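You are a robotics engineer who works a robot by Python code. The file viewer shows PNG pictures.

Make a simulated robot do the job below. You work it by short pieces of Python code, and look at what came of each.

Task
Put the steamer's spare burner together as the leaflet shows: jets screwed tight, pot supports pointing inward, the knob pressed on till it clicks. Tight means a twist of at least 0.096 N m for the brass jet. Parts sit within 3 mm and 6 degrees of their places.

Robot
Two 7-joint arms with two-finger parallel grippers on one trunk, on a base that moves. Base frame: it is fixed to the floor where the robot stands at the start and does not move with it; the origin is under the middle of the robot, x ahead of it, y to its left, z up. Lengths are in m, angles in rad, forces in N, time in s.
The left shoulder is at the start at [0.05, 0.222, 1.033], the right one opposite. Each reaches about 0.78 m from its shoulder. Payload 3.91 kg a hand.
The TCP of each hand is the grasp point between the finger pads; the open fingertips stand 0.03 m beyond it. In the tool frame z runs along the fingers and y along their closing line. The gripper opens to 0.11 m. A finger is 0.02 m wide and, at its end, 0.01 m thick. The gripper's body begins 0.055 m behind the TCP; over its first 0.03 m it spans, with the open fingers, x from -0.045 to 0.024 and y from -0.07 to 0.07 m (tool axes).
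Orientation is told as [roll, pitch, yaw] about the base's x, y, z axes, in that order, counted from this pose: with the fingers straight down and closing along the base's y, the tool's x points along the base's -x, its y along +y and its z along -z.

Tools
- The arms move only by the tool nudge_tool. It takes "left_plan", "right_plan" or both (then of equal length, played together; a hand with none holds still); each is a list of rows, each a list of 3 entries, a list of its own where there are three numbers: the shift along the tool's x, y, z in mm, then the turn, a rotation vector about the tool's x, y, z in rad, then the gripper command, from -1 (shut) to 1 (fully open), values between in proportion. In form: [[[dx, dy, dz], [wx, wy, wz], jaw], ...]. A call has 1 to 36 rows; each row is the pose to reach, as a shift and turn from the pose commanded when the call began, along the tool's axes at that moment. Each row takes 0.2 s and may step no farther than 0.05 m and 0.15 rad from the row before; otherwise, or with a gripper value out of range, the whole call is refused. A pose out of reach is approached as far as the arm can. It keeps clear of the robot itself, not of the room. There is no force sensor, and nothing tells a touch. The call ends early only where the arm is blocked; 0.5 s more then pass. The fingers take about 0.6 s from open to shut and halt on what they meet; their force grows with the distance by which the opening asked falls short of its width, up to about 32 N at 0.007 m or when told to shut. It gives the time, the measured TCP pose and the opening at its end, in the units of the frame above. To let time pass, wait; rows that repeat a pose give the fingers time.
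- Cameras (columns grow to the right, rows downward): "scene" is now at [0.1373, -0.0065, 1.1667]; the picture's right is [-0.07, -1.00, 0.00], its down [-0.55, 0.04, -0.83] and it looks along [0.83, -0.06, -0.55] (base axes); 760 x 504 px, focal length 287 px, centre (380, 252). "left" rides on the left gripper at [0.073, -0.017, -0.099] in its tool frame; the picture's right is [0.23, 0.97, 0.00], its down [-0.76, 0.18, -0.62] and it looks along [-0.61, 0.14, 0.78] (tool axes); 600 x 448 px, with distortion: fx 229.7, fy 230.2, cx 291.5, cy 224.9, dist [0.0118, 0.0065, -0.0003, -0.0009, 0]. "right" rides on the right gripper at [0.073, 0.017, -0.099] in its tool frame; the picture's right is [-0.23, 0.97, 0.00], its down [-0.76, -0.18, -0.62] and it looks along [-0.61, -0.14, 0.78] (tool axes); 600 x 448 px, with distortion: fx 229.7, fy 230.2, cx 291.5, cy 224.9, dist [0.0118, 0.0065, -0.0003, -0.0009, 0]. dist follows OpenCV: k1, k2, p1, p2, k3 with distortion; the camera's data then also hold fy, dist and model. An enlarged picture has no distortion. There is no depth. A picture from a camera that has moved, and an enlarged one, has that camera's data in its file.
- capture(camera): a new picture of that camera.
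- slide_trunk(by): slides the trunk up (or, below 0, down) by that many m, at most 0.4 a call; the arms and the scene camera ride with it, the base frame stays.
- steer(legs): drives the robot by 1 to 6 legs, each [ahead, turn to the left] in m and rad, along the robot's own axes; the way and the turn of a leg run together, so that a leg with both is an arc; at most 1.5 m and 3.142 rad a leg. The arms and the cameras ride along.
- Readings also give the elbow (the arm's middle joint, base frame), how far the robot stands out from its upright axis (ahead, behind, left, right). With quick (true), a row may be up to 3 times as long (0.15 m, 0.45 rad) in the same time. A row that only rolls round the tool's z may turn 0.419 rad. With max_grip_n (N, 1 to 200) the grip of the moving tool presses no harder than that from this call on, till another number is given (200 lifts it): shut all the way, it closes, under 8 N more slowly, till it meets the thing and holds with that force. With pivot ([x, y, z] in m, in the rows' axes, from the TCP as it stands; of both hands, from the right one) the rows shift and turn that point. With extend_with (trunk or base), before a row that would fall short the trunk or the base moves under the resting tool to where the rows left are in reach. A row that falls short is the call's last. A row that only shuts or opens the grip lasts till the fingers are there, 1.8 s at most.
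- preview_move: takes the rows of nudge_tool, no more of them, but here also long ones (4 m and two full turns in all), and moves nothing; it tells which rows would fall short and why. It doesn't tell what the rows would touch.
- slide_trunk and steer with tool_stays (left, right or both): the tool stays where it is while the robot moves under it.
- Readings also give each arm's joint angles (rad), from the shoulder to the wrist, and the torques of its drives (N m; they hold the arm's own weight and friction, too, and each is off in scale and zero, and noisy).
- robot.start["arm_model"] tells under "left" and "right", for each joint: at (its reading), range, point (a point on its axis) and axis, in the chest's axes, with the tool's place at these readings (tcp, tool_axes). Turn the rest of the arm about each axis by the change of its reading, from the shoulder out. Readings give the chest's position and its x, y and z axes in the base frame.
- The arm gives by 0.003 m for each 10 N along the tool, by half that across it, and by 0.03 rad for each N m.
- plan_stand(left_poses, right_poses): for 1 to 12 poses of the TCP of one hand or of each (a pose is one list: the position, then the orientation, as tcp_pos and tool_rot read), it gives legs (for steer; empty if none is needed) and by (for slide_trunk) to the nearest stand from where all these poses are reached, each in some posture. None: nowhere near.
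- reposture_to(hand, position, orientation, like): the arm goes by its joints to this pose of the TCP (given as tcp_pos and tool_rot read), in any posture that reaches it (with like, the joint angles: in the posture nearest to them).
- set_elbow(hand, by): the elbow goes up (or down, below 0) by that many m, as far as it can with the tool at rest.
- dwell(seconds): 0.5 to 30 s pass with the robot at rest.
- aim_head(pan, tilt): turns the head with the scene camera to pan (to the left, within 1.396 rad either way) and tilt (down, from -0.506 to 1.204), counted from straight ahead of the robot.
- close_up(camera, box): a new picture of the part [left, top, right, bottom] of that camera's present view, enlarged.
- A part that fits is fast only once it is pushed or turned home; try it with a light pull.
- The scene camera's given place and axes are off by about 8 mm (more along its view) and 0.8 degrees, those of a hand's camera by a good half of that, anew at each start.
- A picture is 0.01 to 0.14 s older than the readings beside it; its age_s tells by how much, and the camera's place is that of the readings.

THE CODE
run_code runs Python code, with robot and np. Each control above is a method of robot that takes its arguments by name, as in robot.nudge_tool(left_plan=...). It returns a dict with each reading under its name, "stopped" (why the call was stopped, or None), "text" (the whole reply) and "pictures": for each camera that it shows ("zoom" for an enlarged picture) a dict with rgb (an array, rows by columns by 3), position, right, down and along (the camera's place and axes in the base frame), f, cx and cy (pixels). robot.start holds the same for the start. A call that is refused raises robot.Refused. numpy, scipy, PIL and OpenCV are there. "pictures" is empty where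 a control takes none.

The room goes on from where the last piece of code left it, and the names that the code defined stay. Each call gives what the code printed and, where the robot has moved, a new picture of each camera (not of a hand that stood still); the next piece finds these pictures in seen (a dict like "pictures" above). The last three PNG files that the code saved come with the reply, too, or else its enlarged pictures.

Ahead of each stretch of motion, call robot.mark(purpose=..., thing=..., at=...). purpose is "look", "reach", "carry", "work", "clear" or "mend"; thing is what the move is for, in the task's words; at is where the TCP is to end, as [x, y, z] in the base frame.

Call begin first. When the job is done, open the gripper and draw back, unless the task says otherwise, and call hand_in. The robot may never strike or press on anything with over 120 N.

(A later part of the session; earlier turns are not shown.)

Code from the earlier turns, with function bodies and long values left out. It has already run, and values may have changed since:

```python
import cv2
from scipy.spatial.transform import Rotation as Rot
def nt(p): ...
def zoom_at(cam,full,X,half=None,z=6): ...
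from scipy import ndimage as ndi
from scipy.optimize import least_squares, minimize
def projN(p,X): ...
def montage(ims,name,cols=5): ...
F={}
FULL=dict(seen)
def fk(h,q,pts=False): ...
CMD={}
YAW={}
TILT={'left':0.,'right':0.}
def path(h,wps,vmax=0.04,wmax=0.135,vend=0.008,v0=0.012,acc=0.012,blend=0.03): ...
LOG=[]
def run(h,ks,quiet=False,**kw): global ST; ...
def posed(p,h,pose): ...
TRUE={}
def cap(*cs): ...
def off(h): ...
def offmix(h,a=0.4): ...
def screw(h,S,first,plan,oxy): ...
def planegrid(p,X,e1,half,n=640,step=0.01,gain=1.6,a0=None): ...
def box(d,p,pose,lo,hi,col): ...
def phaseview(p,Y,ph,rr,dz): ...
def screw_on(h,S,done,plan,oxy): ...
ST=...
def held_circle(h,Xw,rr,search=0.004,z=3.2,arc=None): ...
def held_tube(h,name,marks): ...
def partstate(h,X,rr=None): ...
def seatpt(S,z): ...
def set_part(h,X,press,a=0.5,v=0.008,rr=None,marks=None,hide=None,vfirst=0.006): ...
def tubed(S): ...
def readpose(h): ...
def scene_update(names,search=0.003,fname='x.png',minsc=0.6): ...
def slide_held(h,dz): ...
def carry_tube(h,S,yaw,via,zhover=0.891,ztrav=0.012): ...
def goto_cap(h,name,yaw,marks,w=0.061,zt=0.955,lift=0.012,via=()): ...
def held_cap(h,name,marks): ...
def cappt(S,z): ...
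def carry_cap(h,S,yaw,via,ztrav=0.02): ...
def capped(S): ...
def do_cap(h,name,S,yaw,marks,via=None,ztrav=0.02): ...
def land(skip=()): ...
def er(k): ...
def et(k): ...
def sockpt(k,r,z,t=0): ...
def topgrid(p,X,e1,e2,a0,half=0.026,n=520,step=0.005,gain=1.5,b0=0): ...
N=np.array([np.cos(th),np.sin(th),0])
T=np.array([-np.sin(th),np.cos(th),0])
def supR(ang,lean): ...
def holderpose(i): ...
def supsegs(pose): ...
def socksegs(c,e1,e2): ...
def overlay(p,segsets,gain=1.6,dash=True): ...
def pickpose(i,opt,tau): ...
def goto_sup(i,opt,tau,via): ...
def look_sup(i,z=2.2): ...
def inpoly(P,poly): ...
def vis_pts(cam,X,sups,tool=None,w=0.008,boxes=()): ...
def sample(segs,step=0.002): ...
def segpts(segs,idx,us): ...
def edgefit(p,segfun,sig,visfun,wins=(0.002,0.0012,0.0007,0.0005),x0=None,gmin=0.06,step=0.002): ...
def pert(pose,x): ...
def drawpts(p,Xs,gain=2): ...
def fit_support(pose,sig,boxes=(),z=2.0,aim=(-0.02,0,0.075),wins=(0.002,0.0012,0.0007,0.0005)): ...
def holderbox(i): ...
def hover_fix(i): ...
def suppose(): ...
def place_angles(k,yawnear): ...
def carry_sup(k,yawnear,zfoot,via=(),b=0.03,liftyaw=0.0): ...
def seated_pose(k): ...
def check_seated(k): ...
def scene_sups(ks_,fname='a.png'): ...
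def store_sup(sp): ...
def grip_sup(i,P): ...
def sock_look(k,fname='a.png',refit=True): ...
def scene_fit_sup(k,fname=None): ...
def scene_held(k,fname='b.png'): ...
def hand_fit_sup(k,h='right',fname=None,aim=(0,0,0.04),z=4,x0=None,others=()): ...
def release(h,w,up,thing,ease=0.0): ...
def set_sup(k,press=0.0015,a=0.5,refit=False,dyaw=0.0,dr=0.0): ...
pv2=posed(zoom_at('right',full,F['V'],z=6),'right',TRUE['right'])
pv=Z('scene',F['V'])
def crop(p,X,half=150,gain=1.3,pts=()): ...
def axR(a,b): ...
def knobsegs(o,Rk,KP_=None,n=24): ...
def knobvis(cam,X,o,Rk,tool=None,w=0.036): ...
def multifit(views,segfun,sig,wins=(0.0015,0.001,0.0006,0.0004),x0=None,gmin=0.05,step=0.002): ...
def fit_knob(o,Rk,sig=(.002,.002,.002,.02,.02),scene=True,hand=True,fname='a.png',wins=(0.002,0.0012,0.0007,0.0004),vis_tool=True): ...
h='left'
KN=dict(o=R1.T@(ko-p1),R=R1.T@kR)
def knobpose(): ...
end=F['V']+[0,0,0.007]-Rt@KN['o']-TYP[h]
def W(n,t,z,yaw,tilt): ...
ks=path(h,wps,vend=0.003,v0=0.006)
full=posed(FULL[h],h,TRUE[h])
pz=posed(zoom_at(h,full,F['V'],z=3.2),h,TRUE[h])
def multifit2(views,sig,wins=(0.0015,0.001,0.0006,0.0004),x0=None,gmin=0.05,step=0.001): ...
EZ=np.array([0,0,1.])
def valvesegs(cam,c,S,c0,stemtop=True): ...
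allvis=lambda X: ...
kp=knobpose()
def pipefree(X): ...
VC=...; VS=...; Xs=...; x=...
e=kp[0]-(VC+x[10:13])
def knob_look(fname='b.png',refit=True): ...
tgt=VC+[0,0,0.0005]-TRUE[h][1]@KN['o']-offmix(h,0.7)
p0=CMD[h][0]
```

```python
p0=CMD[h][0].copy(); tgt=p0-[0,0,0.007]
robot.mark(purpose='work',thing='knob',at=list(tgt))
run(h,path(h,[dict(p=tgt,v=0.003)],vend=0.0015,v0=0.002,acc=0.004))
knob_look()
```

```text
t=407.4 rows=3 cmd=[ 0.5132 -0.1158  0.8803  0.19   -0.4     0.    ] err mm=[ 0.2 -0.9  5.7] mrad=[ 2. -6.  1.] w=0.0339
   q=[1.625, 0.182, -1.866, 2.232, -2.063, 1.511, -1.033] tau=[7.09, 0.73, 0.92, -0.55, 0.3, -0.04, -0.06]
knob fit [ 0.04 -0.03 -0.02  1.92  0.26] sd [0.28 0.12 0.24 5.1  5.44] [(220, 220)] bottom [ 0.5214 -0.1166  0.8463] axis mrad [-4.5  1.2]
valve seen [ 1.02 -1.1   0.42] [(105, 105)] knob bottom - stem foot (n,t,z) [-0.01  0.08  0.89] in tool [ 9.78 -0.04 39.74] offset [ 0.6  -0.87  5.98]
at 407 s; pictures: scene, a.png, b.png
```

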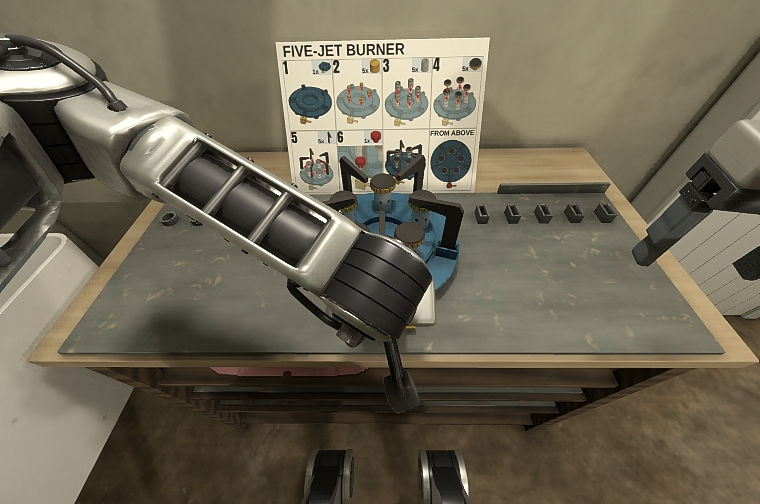

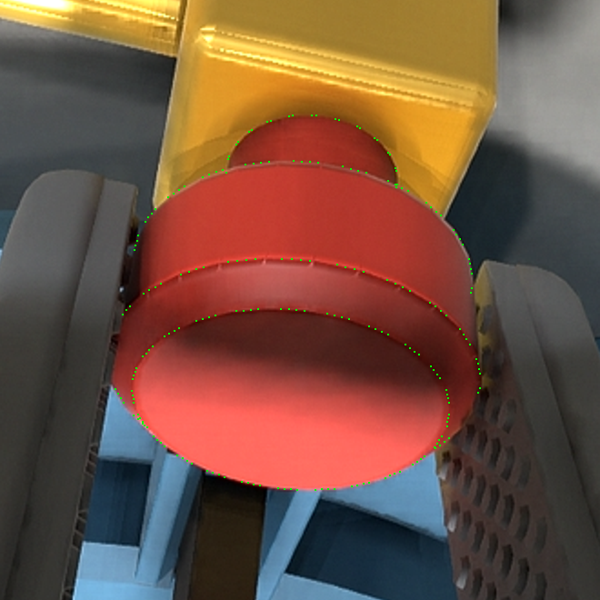

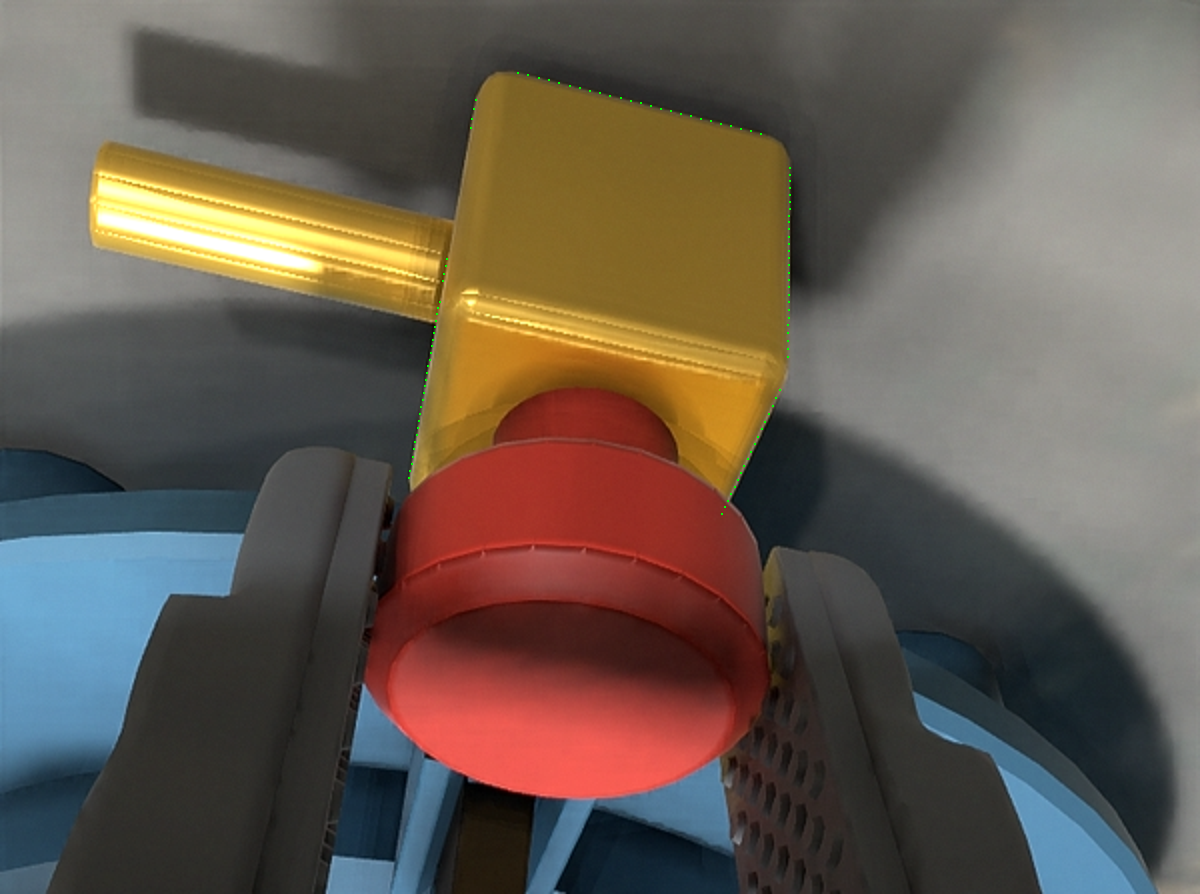

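```python
tgt=CMD[h][0]-[0,0,0.003]
run(h,path(h,[dict(p=tgt,v=0.002)],vend=0.001,v0=0.002,acc=0.004))
knob_look()
```

```text
t=407.9 rows=2 cmd=[ 0.5132 -0.1158  0.8773  0.19   -0.4     0.    ] err mm=[ 0.1 -0.9  8.7] mrad=[  3. -11.  -1.] w=0.0339
   q=[1.625, 0.18, -1.868, 2.232, -2.068, 1.515, -1.03] tau=[5.3, 0.77, -0.58, -0.55, 0.57, -0.53, -0.04]
knob fit [ 0.04 -0.03 -0.01  1.06  4.83] sd [0.28 0.12 0.24 5.08 5.45] [(220, 220)] bottom [ 0.5209 -0.1161  0.8459] axis mrad [-4.6  0.3]
valve seen [ 0.45 -0.57  0.17] [(104, 104)] knob bottom - stem foot (n,t,z) [0.08 0.08 0.76] in tool [ 9.89 -0.04 39.69] offset [ 0.61 -0.91  8.81]
at 408 s; pictures: scene, a.png, b.png
```

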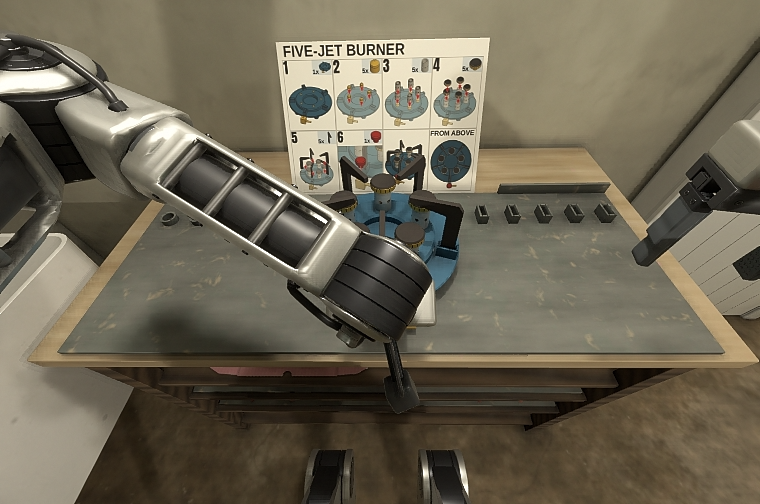

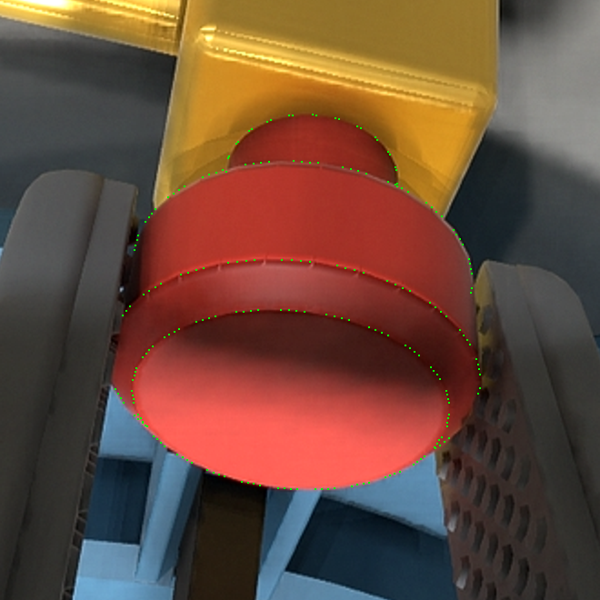

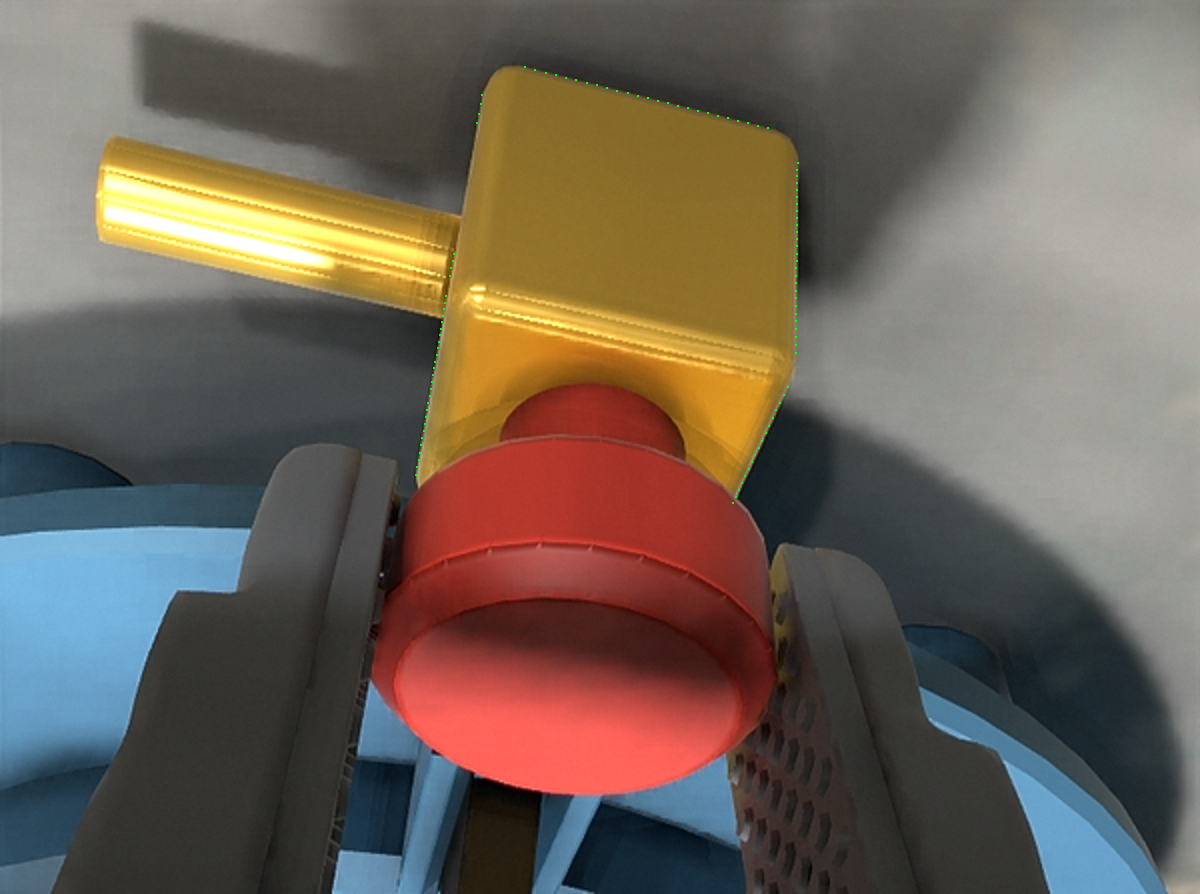

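```python
tgt=CMD[h][0].copy(); tgt[2]=0.8861+0.0042
robot.mark(purpose='work',thing='knob',at=list(tgt))
run(h,path(h,[dict(p=tgt,v=0.005)],vend=0.001,v0=0.004,acc=0.004))
knob_look()
```

```text
t=409.1 rows=4 cmd=[ 0.5132 -0.1158  0.8903  0.19   -0.4     0.    ] err mm=[-0.6 -0.7 -1.4] mrad=[-2. -0. -2.] w=0.0339
   q=[1.634, 0.187, -1.855, 2.236, -2.047, 1.511, -1.04] tau=[11.52, 2.17, 4.99, 0.39, -0.16, 0.72, -0.17]
knob fit [ 0.02 -0.04 -0.01  3.02 -2.14] sd [0.28 0.12 0.24 5.16 5.41] [(220, 220)] bottom [ 0.5209 -0.1159  0.8497] axis mrad [-0.1  3.2]
valve seen [ 0.27 -0.79  0.3 ] [(112, 112)] knob bottom - stem foot (n,t,z) [0.27 0.42 4.41] in tool [ 9.74 -0.03 39.75] offset [ 1.03 -0.38 -0.51]
at 409 s; pictures: scene, left, a.png, b.png
```

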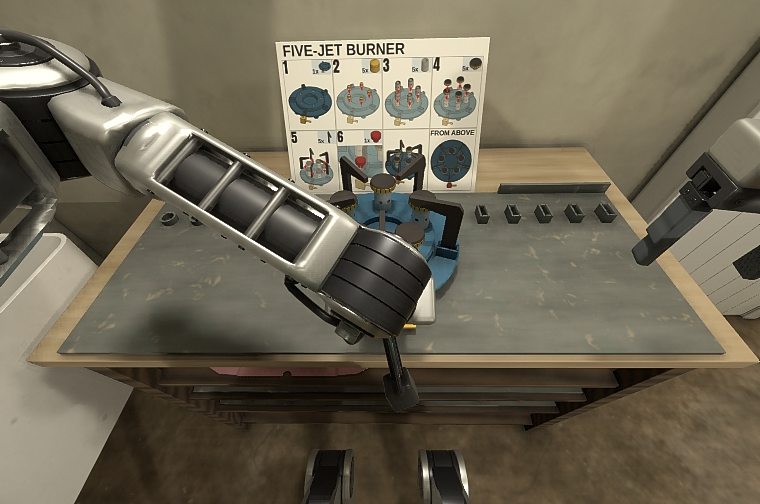

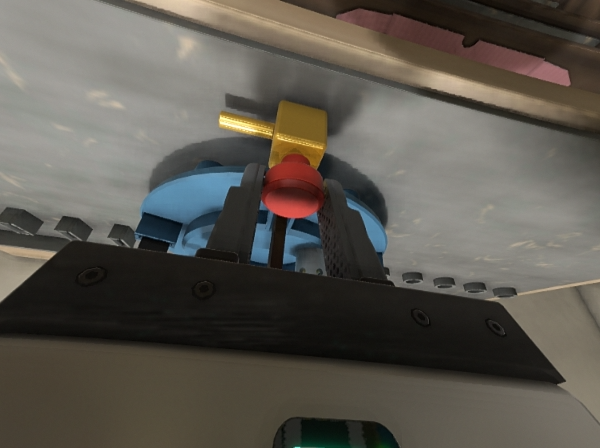

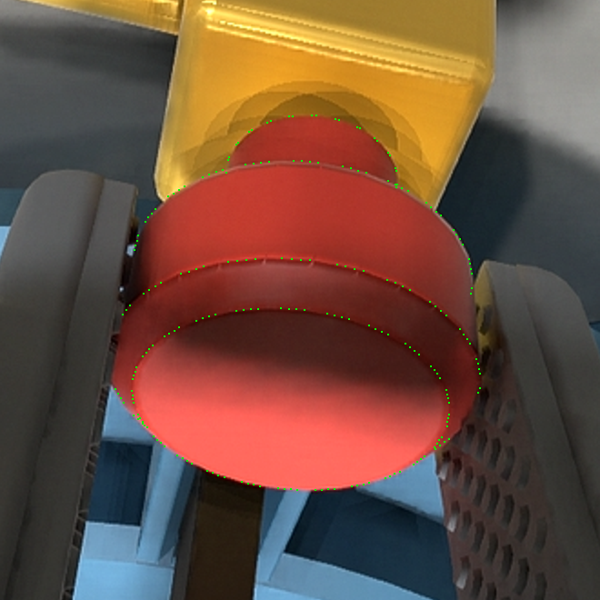

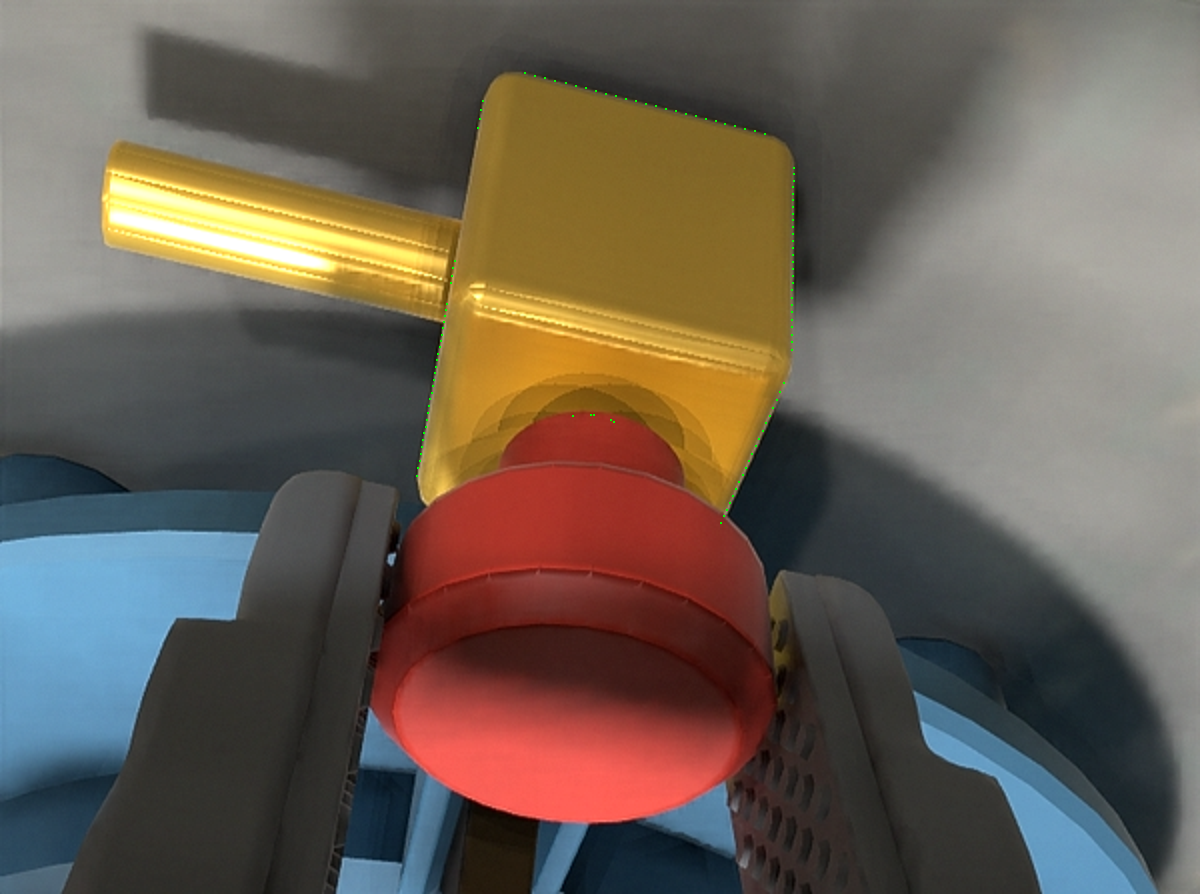

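```python
LL=[l for l in LOG if l[0]=='left'][-5:]
def jac(h,q,off_=np.zeros(3)):
    q=np.array(q,float); p,R_=fk(h,q)[:2]; J=np.zeros((6,7))
    for i in range(7):
        d=q.copy(); d[i]+=1e-5; p2,R2=fk(h,d)[:2]
        J[:3,i]=((p2+R2@off_)-(p+R_@off_))/1e-5; J[3:,i]=Rot.from_matrix(R2@R_.T).as_rotvec()/1e-5
    return J
for l in LL: print(np.round(l[1][:3],4),np.round(l[3]*1000,1),l[6])
J=jac('left',LL[2][5],KN['o']); print(np.round(J,3))
t0=(np.array(LL[0][6])+np.array(LL[1][6])+np.array(LL[4][6]))/3
for l in LL:
    d=np.array(l[6])-t0; A=J[:3].T; w=1/np.array([.6,.6,.5,.5,.2,.2,.1]); f=np.linalg.lstsq(A*w[:,None],-d*w,rcond=None)[0]; print(np.round(f,1),np.round(A@f+d,2))
```

```text
[ 0.5132 -0.1165  0.905 ] [ 0.4 -0.7 -2.5] [11.01, 0.25, 5.31, 0.62, -0.25, 0.13, -0.08]
[ 0.5132 -0.1158  0.8873] [-0.   0.4  0. ] [9.94, 1.66, 4.49, 0.97, 0.0, 0.26, -0.12]
[ 0.5132 -0.1158  0.8803] [ 0.2 -0.9  5.7] [7.09, 0.73, 0.92, -0.55, 0.3, -0.04, -0.06]
[ 0.5132 -0.1158  0.8773] [ 0.1 -0.9  8.7] [5.3, 0.77, -0.58, -0.55, 0.57, -0.53, -0.04]
[ 0.5132 -0.1158  0.8903] [-0.6 -0.7 -1.4] [11.52, 2.17, 4.99, 0.39, -0.16, 0.72, -0.17]
[[ 0.275  0.167  0.096 -0.328 -0.203  0.071  0.002]
 [ 0.056  0.287 -0.276 -0.035  0.08   0.215 -0.01 ]
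 [ 0.264  0.012  0.264  0.009 -0.07   0.041  0.   ]
 [ 0.198 -0.053 -0.927 -0.057  0.276  0.873 -0.386]
 [-0.98  -0.011 -0.372  0.28   0.927 -0.353 -0.073]
 [-0.     0.999 -0.053 -0.958  0.255  0.338  0.92 ]]
[ 0.1  1.5 -0.5] [ 0.18 -0.67 -0.14 -0.13  0.01  0.06  0.03]
[0.3 0.  1.9] [-0.29  0.38  0.09  0.22 -0.06 -0.    0.  ]
[-3.1  0.4 16.6] [-0.2  -0.83 -0.05 -0.04 -0.05  0.14  0.05]
[-3.6  1.4 23.4] [-0.25 -0.5  -0.06  0.14 -0.08  0.11  0.06]
[-0.4 -1.5 -1.4] [ 0.11  0.29  0.05 -0.09  0.05 -0.06 -0.03]
at 409 s; pictures: none, as the robot has not moved
```

```python
tgt=CMD[h][0]+[0,0,0.0135]
robot.mark(purpose='work',thing='knob',at=list(tgt))
run(h,path(h,[dict(p=tgt,v=0.006)],vend=0.0015,v0=0.004,acc=0.004))
knob_look()
```

```text
t=410.0 rows=3 cmd=[ 0.5132 -0.1158  0.9038  0.19   -0.4     0.    ] err mm=[-0.3 -0.8  0.5] mrad=[ 0. -2.  1.] w=0.0339
   q=[1.662, 0.192, -1.819, 2.248, -2.004, 1.531, -1.047] tau=[10.95, 0.57, 5.51, 0.26, -0.13, 0.13, -0.09]
knob fit [ 0.23  0.03 -0.08  3.36  0.65] sd [0.29 0.13 0.25 5.19 5.87] [(219, 220)] bottom [ 0.5208 -0.116   0.8643] axis mrad [-0.9  0.5]
valve seen [-0.16 -1.66  0.38] [(136, 137)] knob bottom - stem foot (n,t,z) [ 0.8   1.14 18.91] in tool [ 9.62  0.01 39.88] offset [1.13 0.25 0.54]
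at 410 s; pictures: scene, left, a.png, b.png
```

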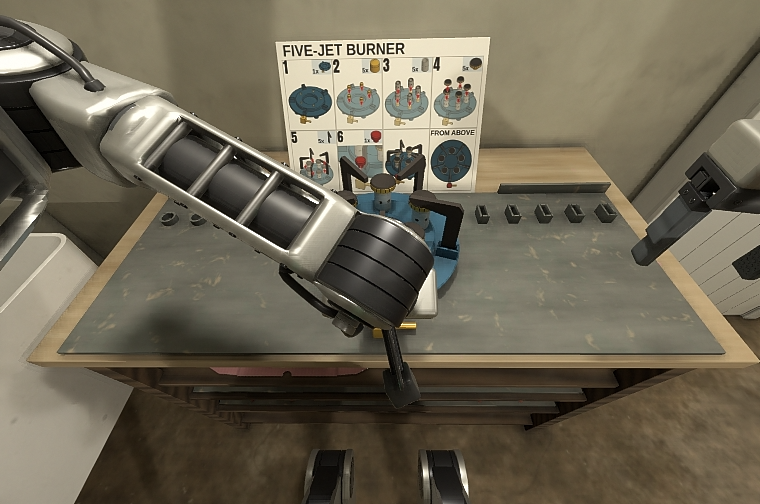

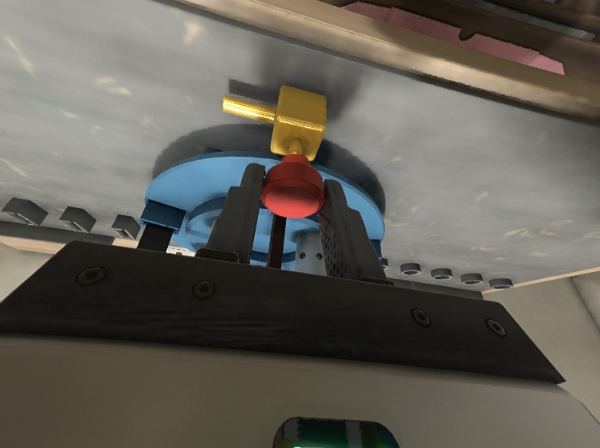

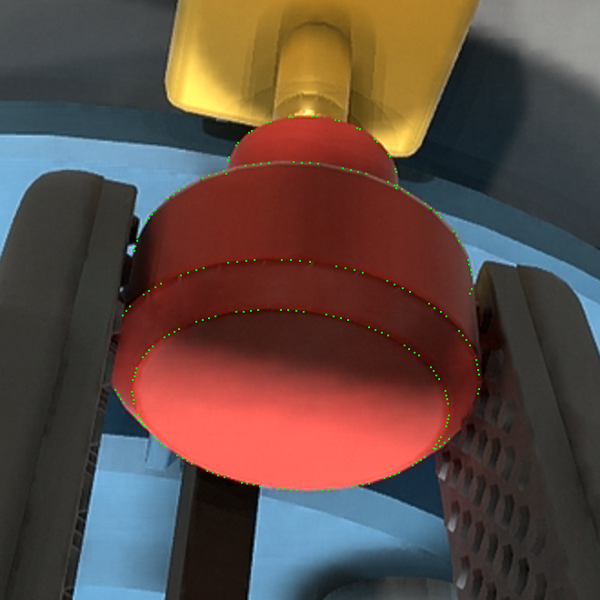

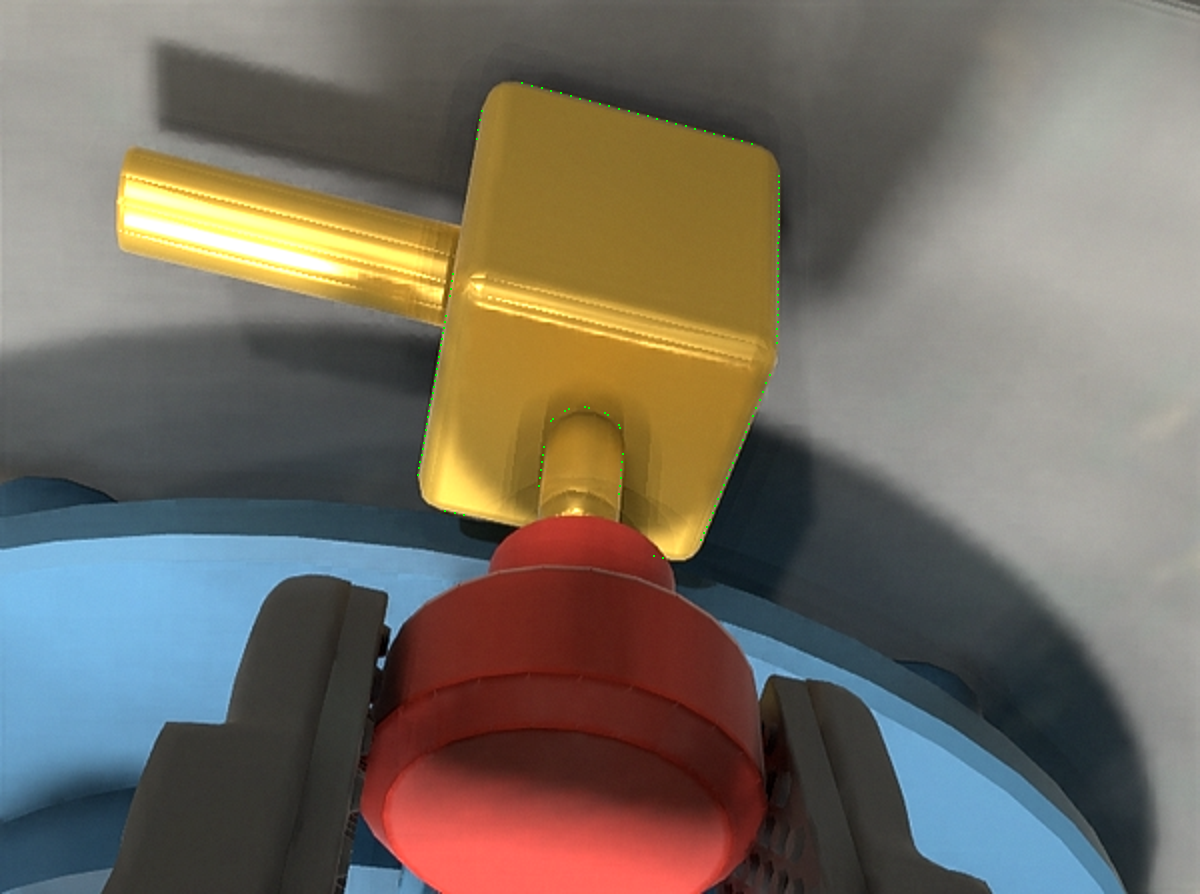

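```python
import io,contextlib
def force():
    l=LOG[-1]; d=np.array(l[6])-np.array([10.9,0.9,5.1,0.45,-0.13,0.2,-0.1]); A=J[:3].T; w=1/np.array([.6,.6,.5,.5,.2,.2,.1]); return np.linalg.lstsq(A*w[:,None],-d*w,rcond=None)[0]
PROBE=[]
def probe(fname='b.png'):
    with contextlib.redirect_stdout(io.StringIO()): e=knob_look(fname)
    f=force(); PROBE.append((CMD['left'][0][2],nt(e),f)); print(f"t={ST['time']} cmd z {CMD['left'][0][2]:.4f} gap(n,t,z) {np.round(nt(e)*1000,2)} tcp z {TRUE['left'][0][2]:.4f} F {np.round(f,1)} w {ST['left_gripper_width']} tau {LOG[-1][6]}")
    return e
p0=CMD[h][0].copy(); xy=p0-0.0003*N-0.0006*T
robot.mark(purpose='work',thing='knob',at=[xy[0],xy[1],0.886])
run(h,path(h,[dict(p=[xy[0],xy[1],p0[2]-0.003],b=0.001,v=0.004),dict(p=[xy[0],xy[1],0.8885],v=0.004)],vend=0.0015,v0=0.003,acc=0.004),quiet=True); probe()
for z in (0.8865,0.8850,0.8835):
    run(h,[np.array([xy[0],xy[1],z,YAW[h],TILT[h],0.0])],quiet=True); probe()
```

```text
t=411.3 cmd z 0.8885 gap(n,t,z) [0.67 0.38 3.35] tcp z 0.8887 F [-0.3  1.1  1.4] w 0.0339 tau [10.25, 0.57, 5.22, 0.35, -0.2, -0.04, -0.13]
t=411.9 cmd z 0.8865 gap(n,t,z) [0.44 0.23 1.59] tcp z 0.8870 F [-0.7  1.5  5.2] w 0.0339 tau [9.05, 0.04, 4.26, 0.43, -0.14, -0.14, -0.05]
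t=412.4 cmd z 0.8850 gap(n,t,z) [0.45 0.17 1.18] tcp z 0.8865 F [-1.   1.   5.2] w 0.0339 tau [9.13, 0.43, 4.26, 0.26, -0.16, -0.04, -0.13]
t=412.6 cmd z 0.8835 gap(n,t,z) [0.08 0.08 0.8 ] tcp z 0.8861 F [-0.5  1.7  7.2] w 0.0339 tau [8.39, 0.0, 3.81, 0.45, 0.01, -0.27, -0.09]
at 413 s; pictures: scene, left, a.png, b.png
```

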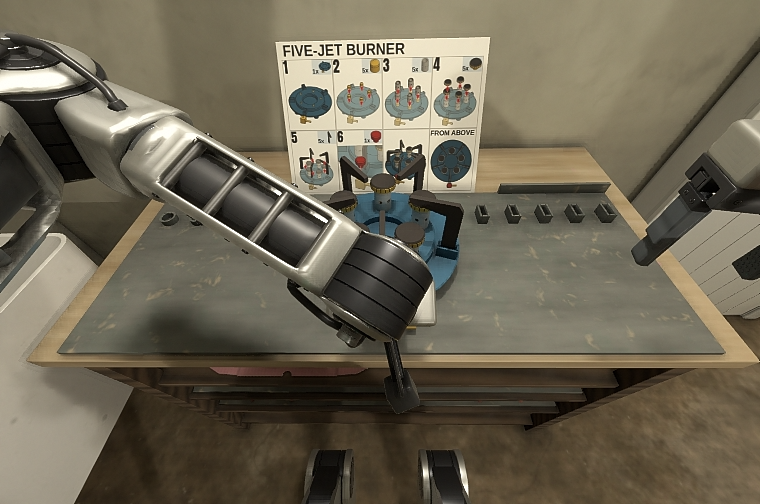

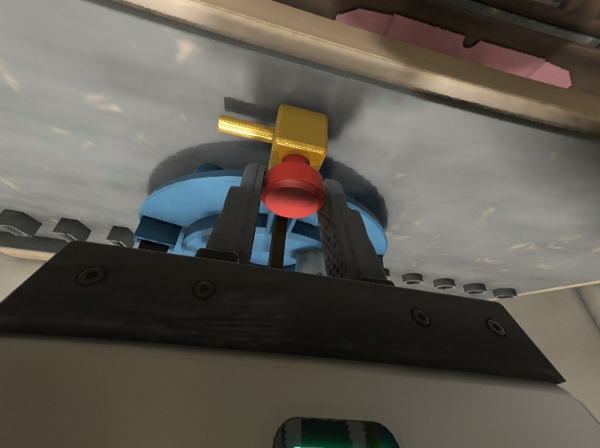

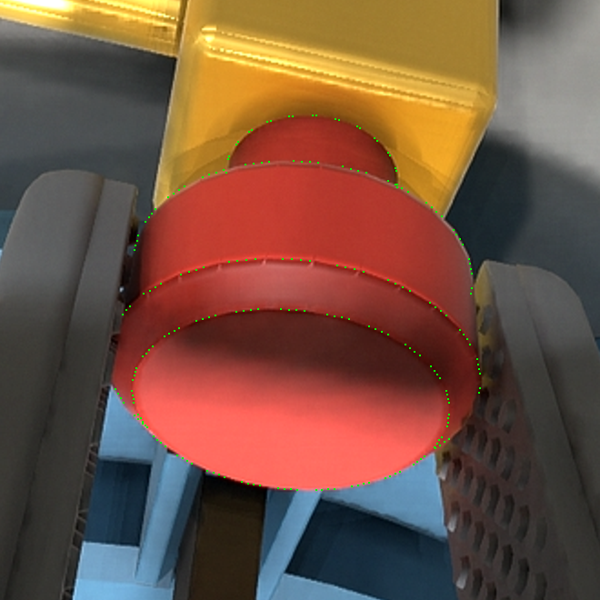

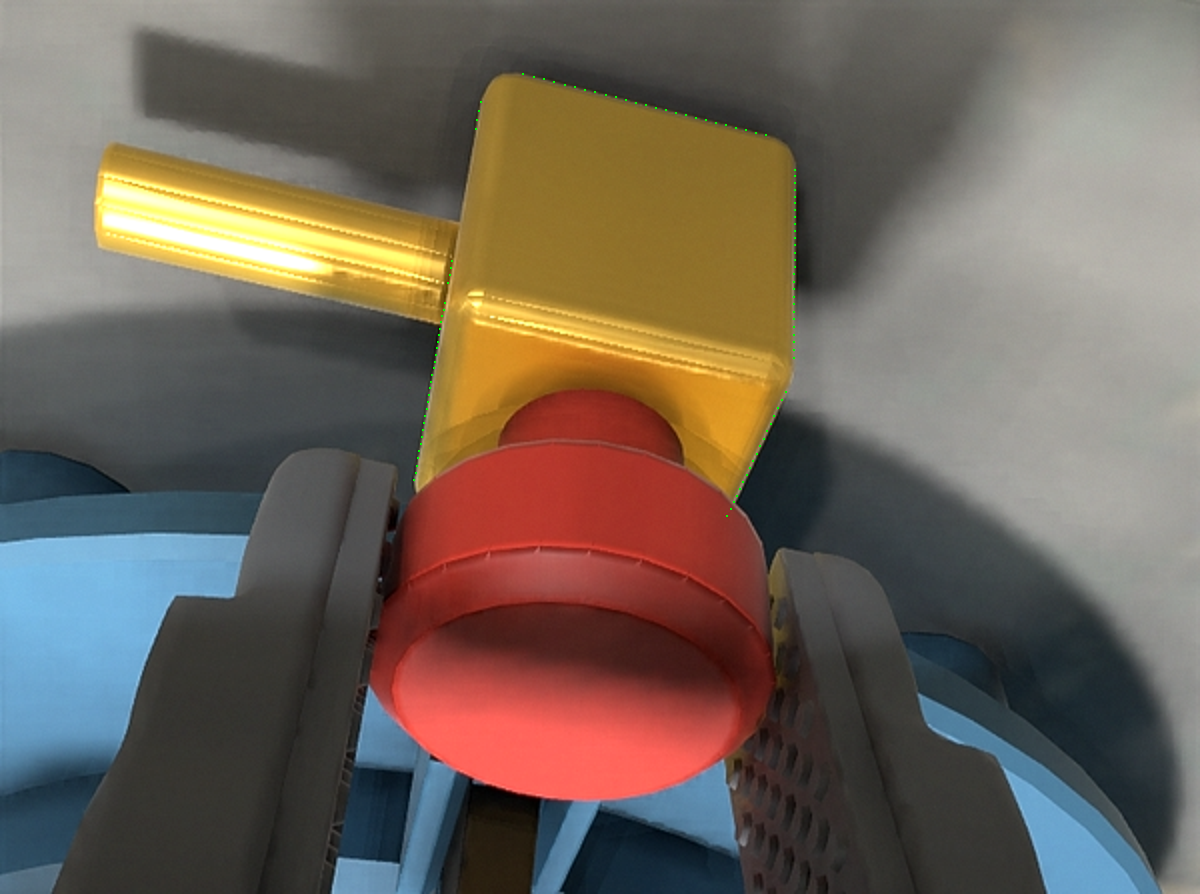

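```python
row=lambda z:np.array([xy[0],xy[1],z,YAW[h],TILT[h],0.0])
run(h,[row(0.8815),row(0.8795)],quiet=True); probe()
run(h,[row(0.8825),row(0.8850),row(0.8862),row(0.8870)],quiet=True); probe()
```

```text
t=413.2 cmd z 0.8795 gap(n,t,z) [0.05 0.07 0.78] tcp z 0.8861 F [-1.7  3.3 19.7] w 0.0339 tau [5.46, -0.42, 0.88, 0.25, 0.44, -1.05, -0.08]
t=414.1 cmd z 0.8870 gap(n,t,z) [0.09 0.07 0.89] tcp z 0.8862 F [ 1.4  0.4 -4.2] w 0.0339 tau [11.51, 1.38, 6.44, 0.83, -0.09, 0.08, -0.21]
at 414 s; pictures: scene, a.png, b.png
```

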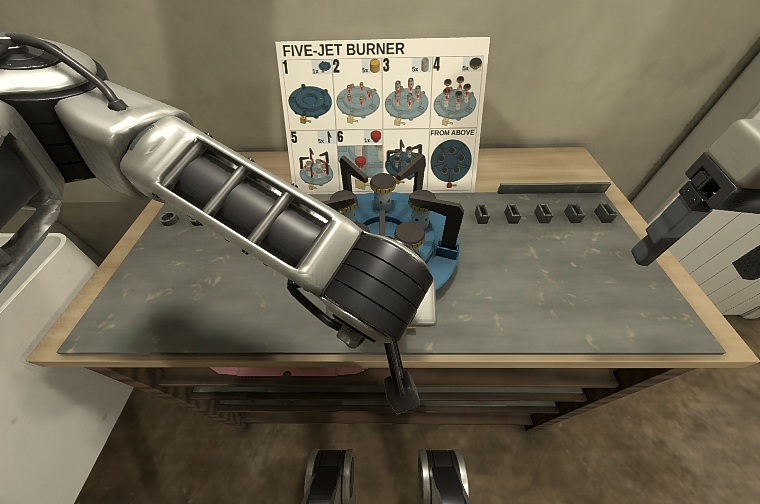

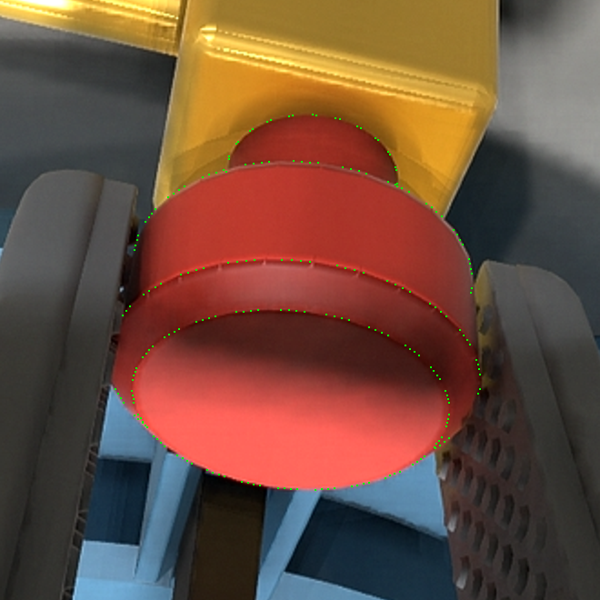

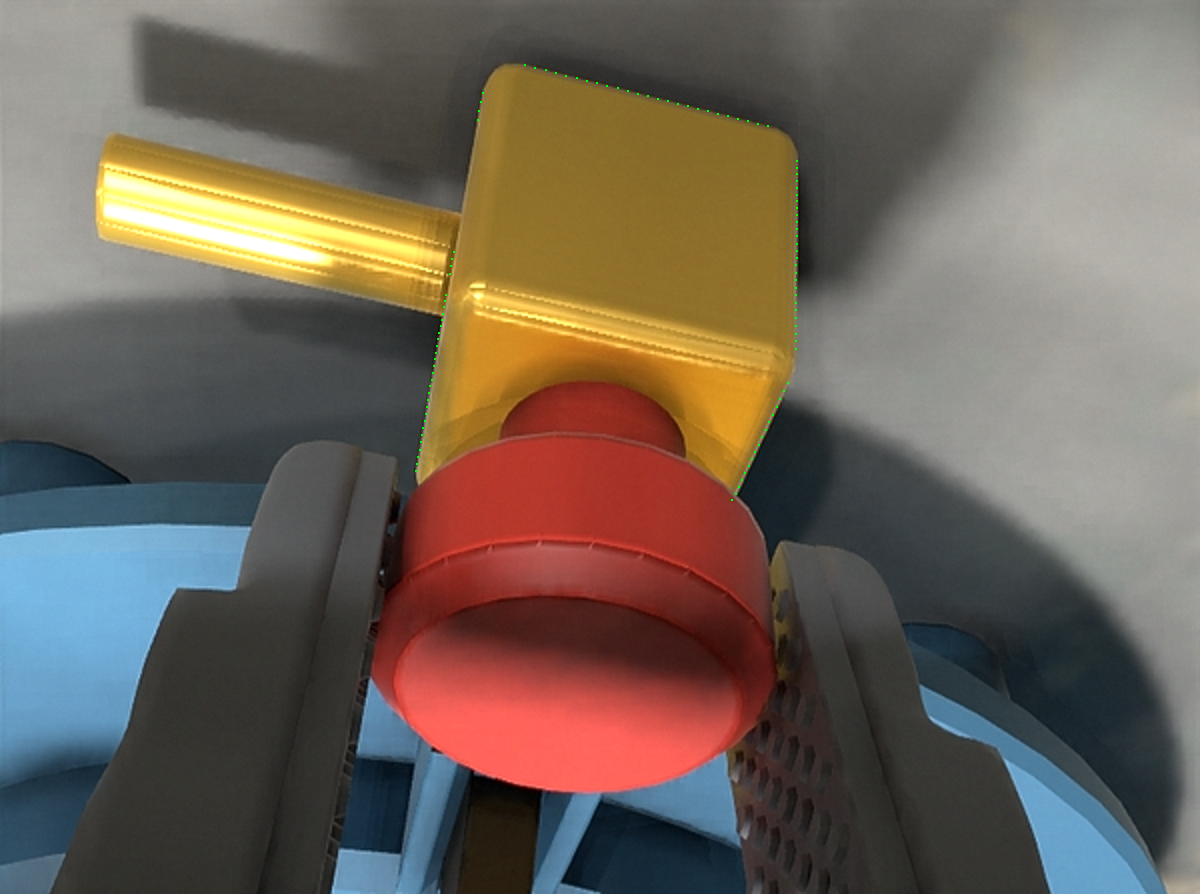

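```python
run(h,[row(0.8866),row(0.8866)],quiet=True,max_grip_n=2); probe()
```

```text
t=414.8 cmd z 0.8866 gap(n,t,z) [0.03 0.05 0.72] tcp z 0.8861 F [ 0.3  0.2 -3.6] w 0.0349 tau [11.88, 0.62, 5.78, 0.95, -0.45, 0.31, -0.1]
at 415 s; pictures: scene, a.png, b.png
```

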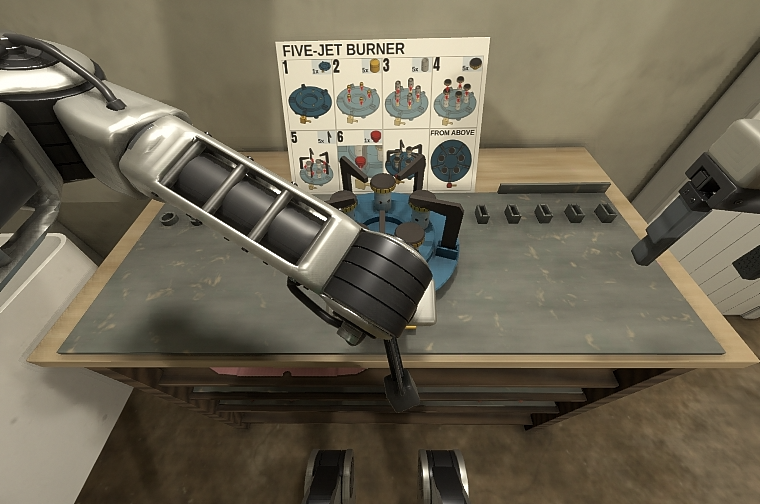

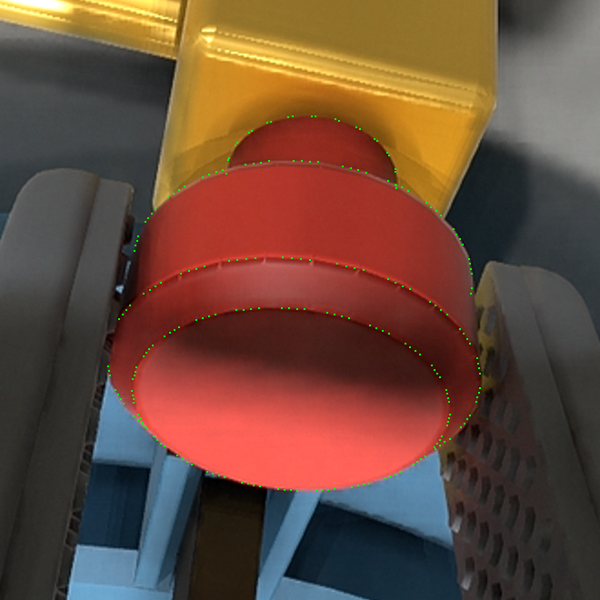

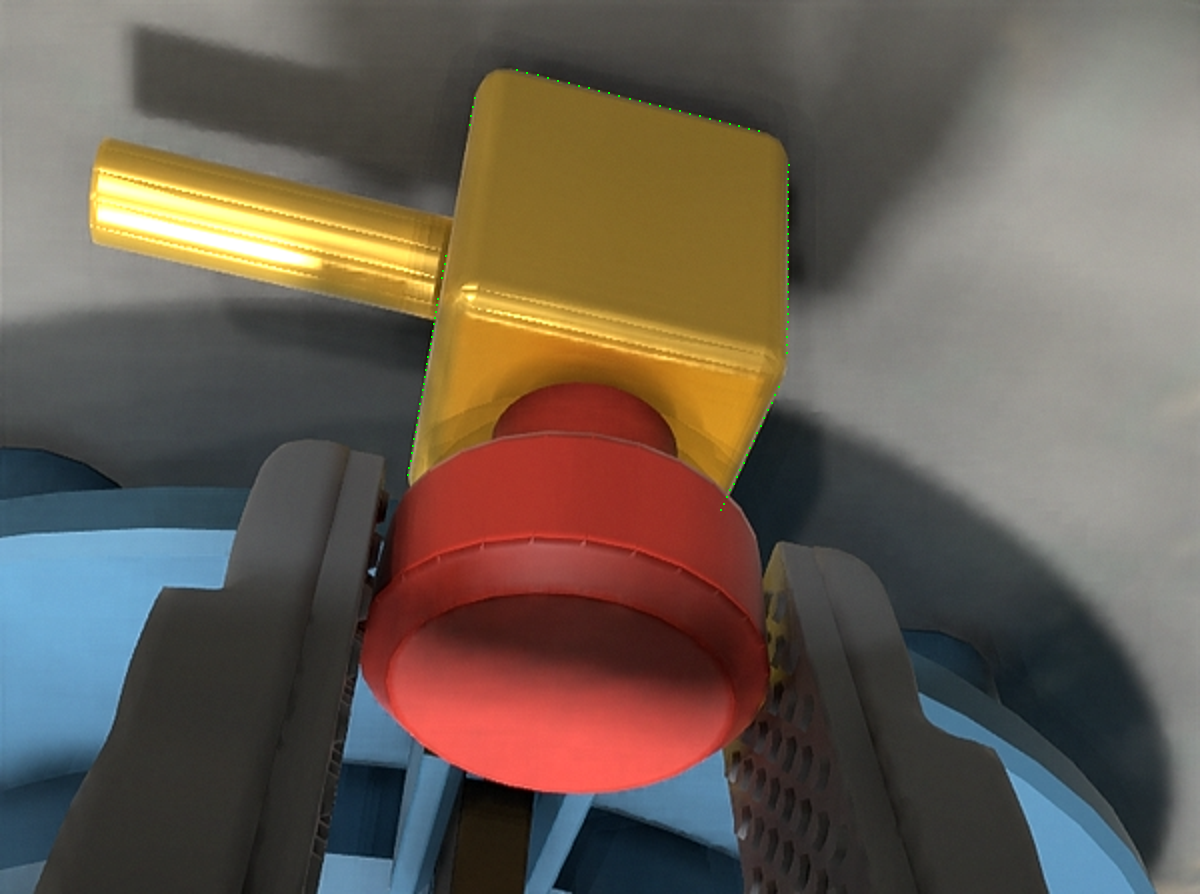

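```python
run(h,[row(0.8878),row(0.8892),row(0.8903)],quiet=True)
e=knob_look(); print(force())
```

```text
knob fit [ 0.24 -0.02 -3.76  2.17 -2.12] sd [0.27 0.12 0.24 5.22 5.45] [(234, 234)] bottom [ 0.5207 -0.1154  0.8456] axis mrad [-2.6  1.2]
valve seen [ 0.29  0.07 -0.08] [(102, 102)] knob bottom - stem foot (n,t,z) [0.04 0.09 0.72] in tool [11.   -0.08 43.28] offset [ 0.73 -0.21 -0.48]
[ 1.1183  0.4597 -4.5052]
at 416 s; pictures: scene, left, a.png, b.png
```

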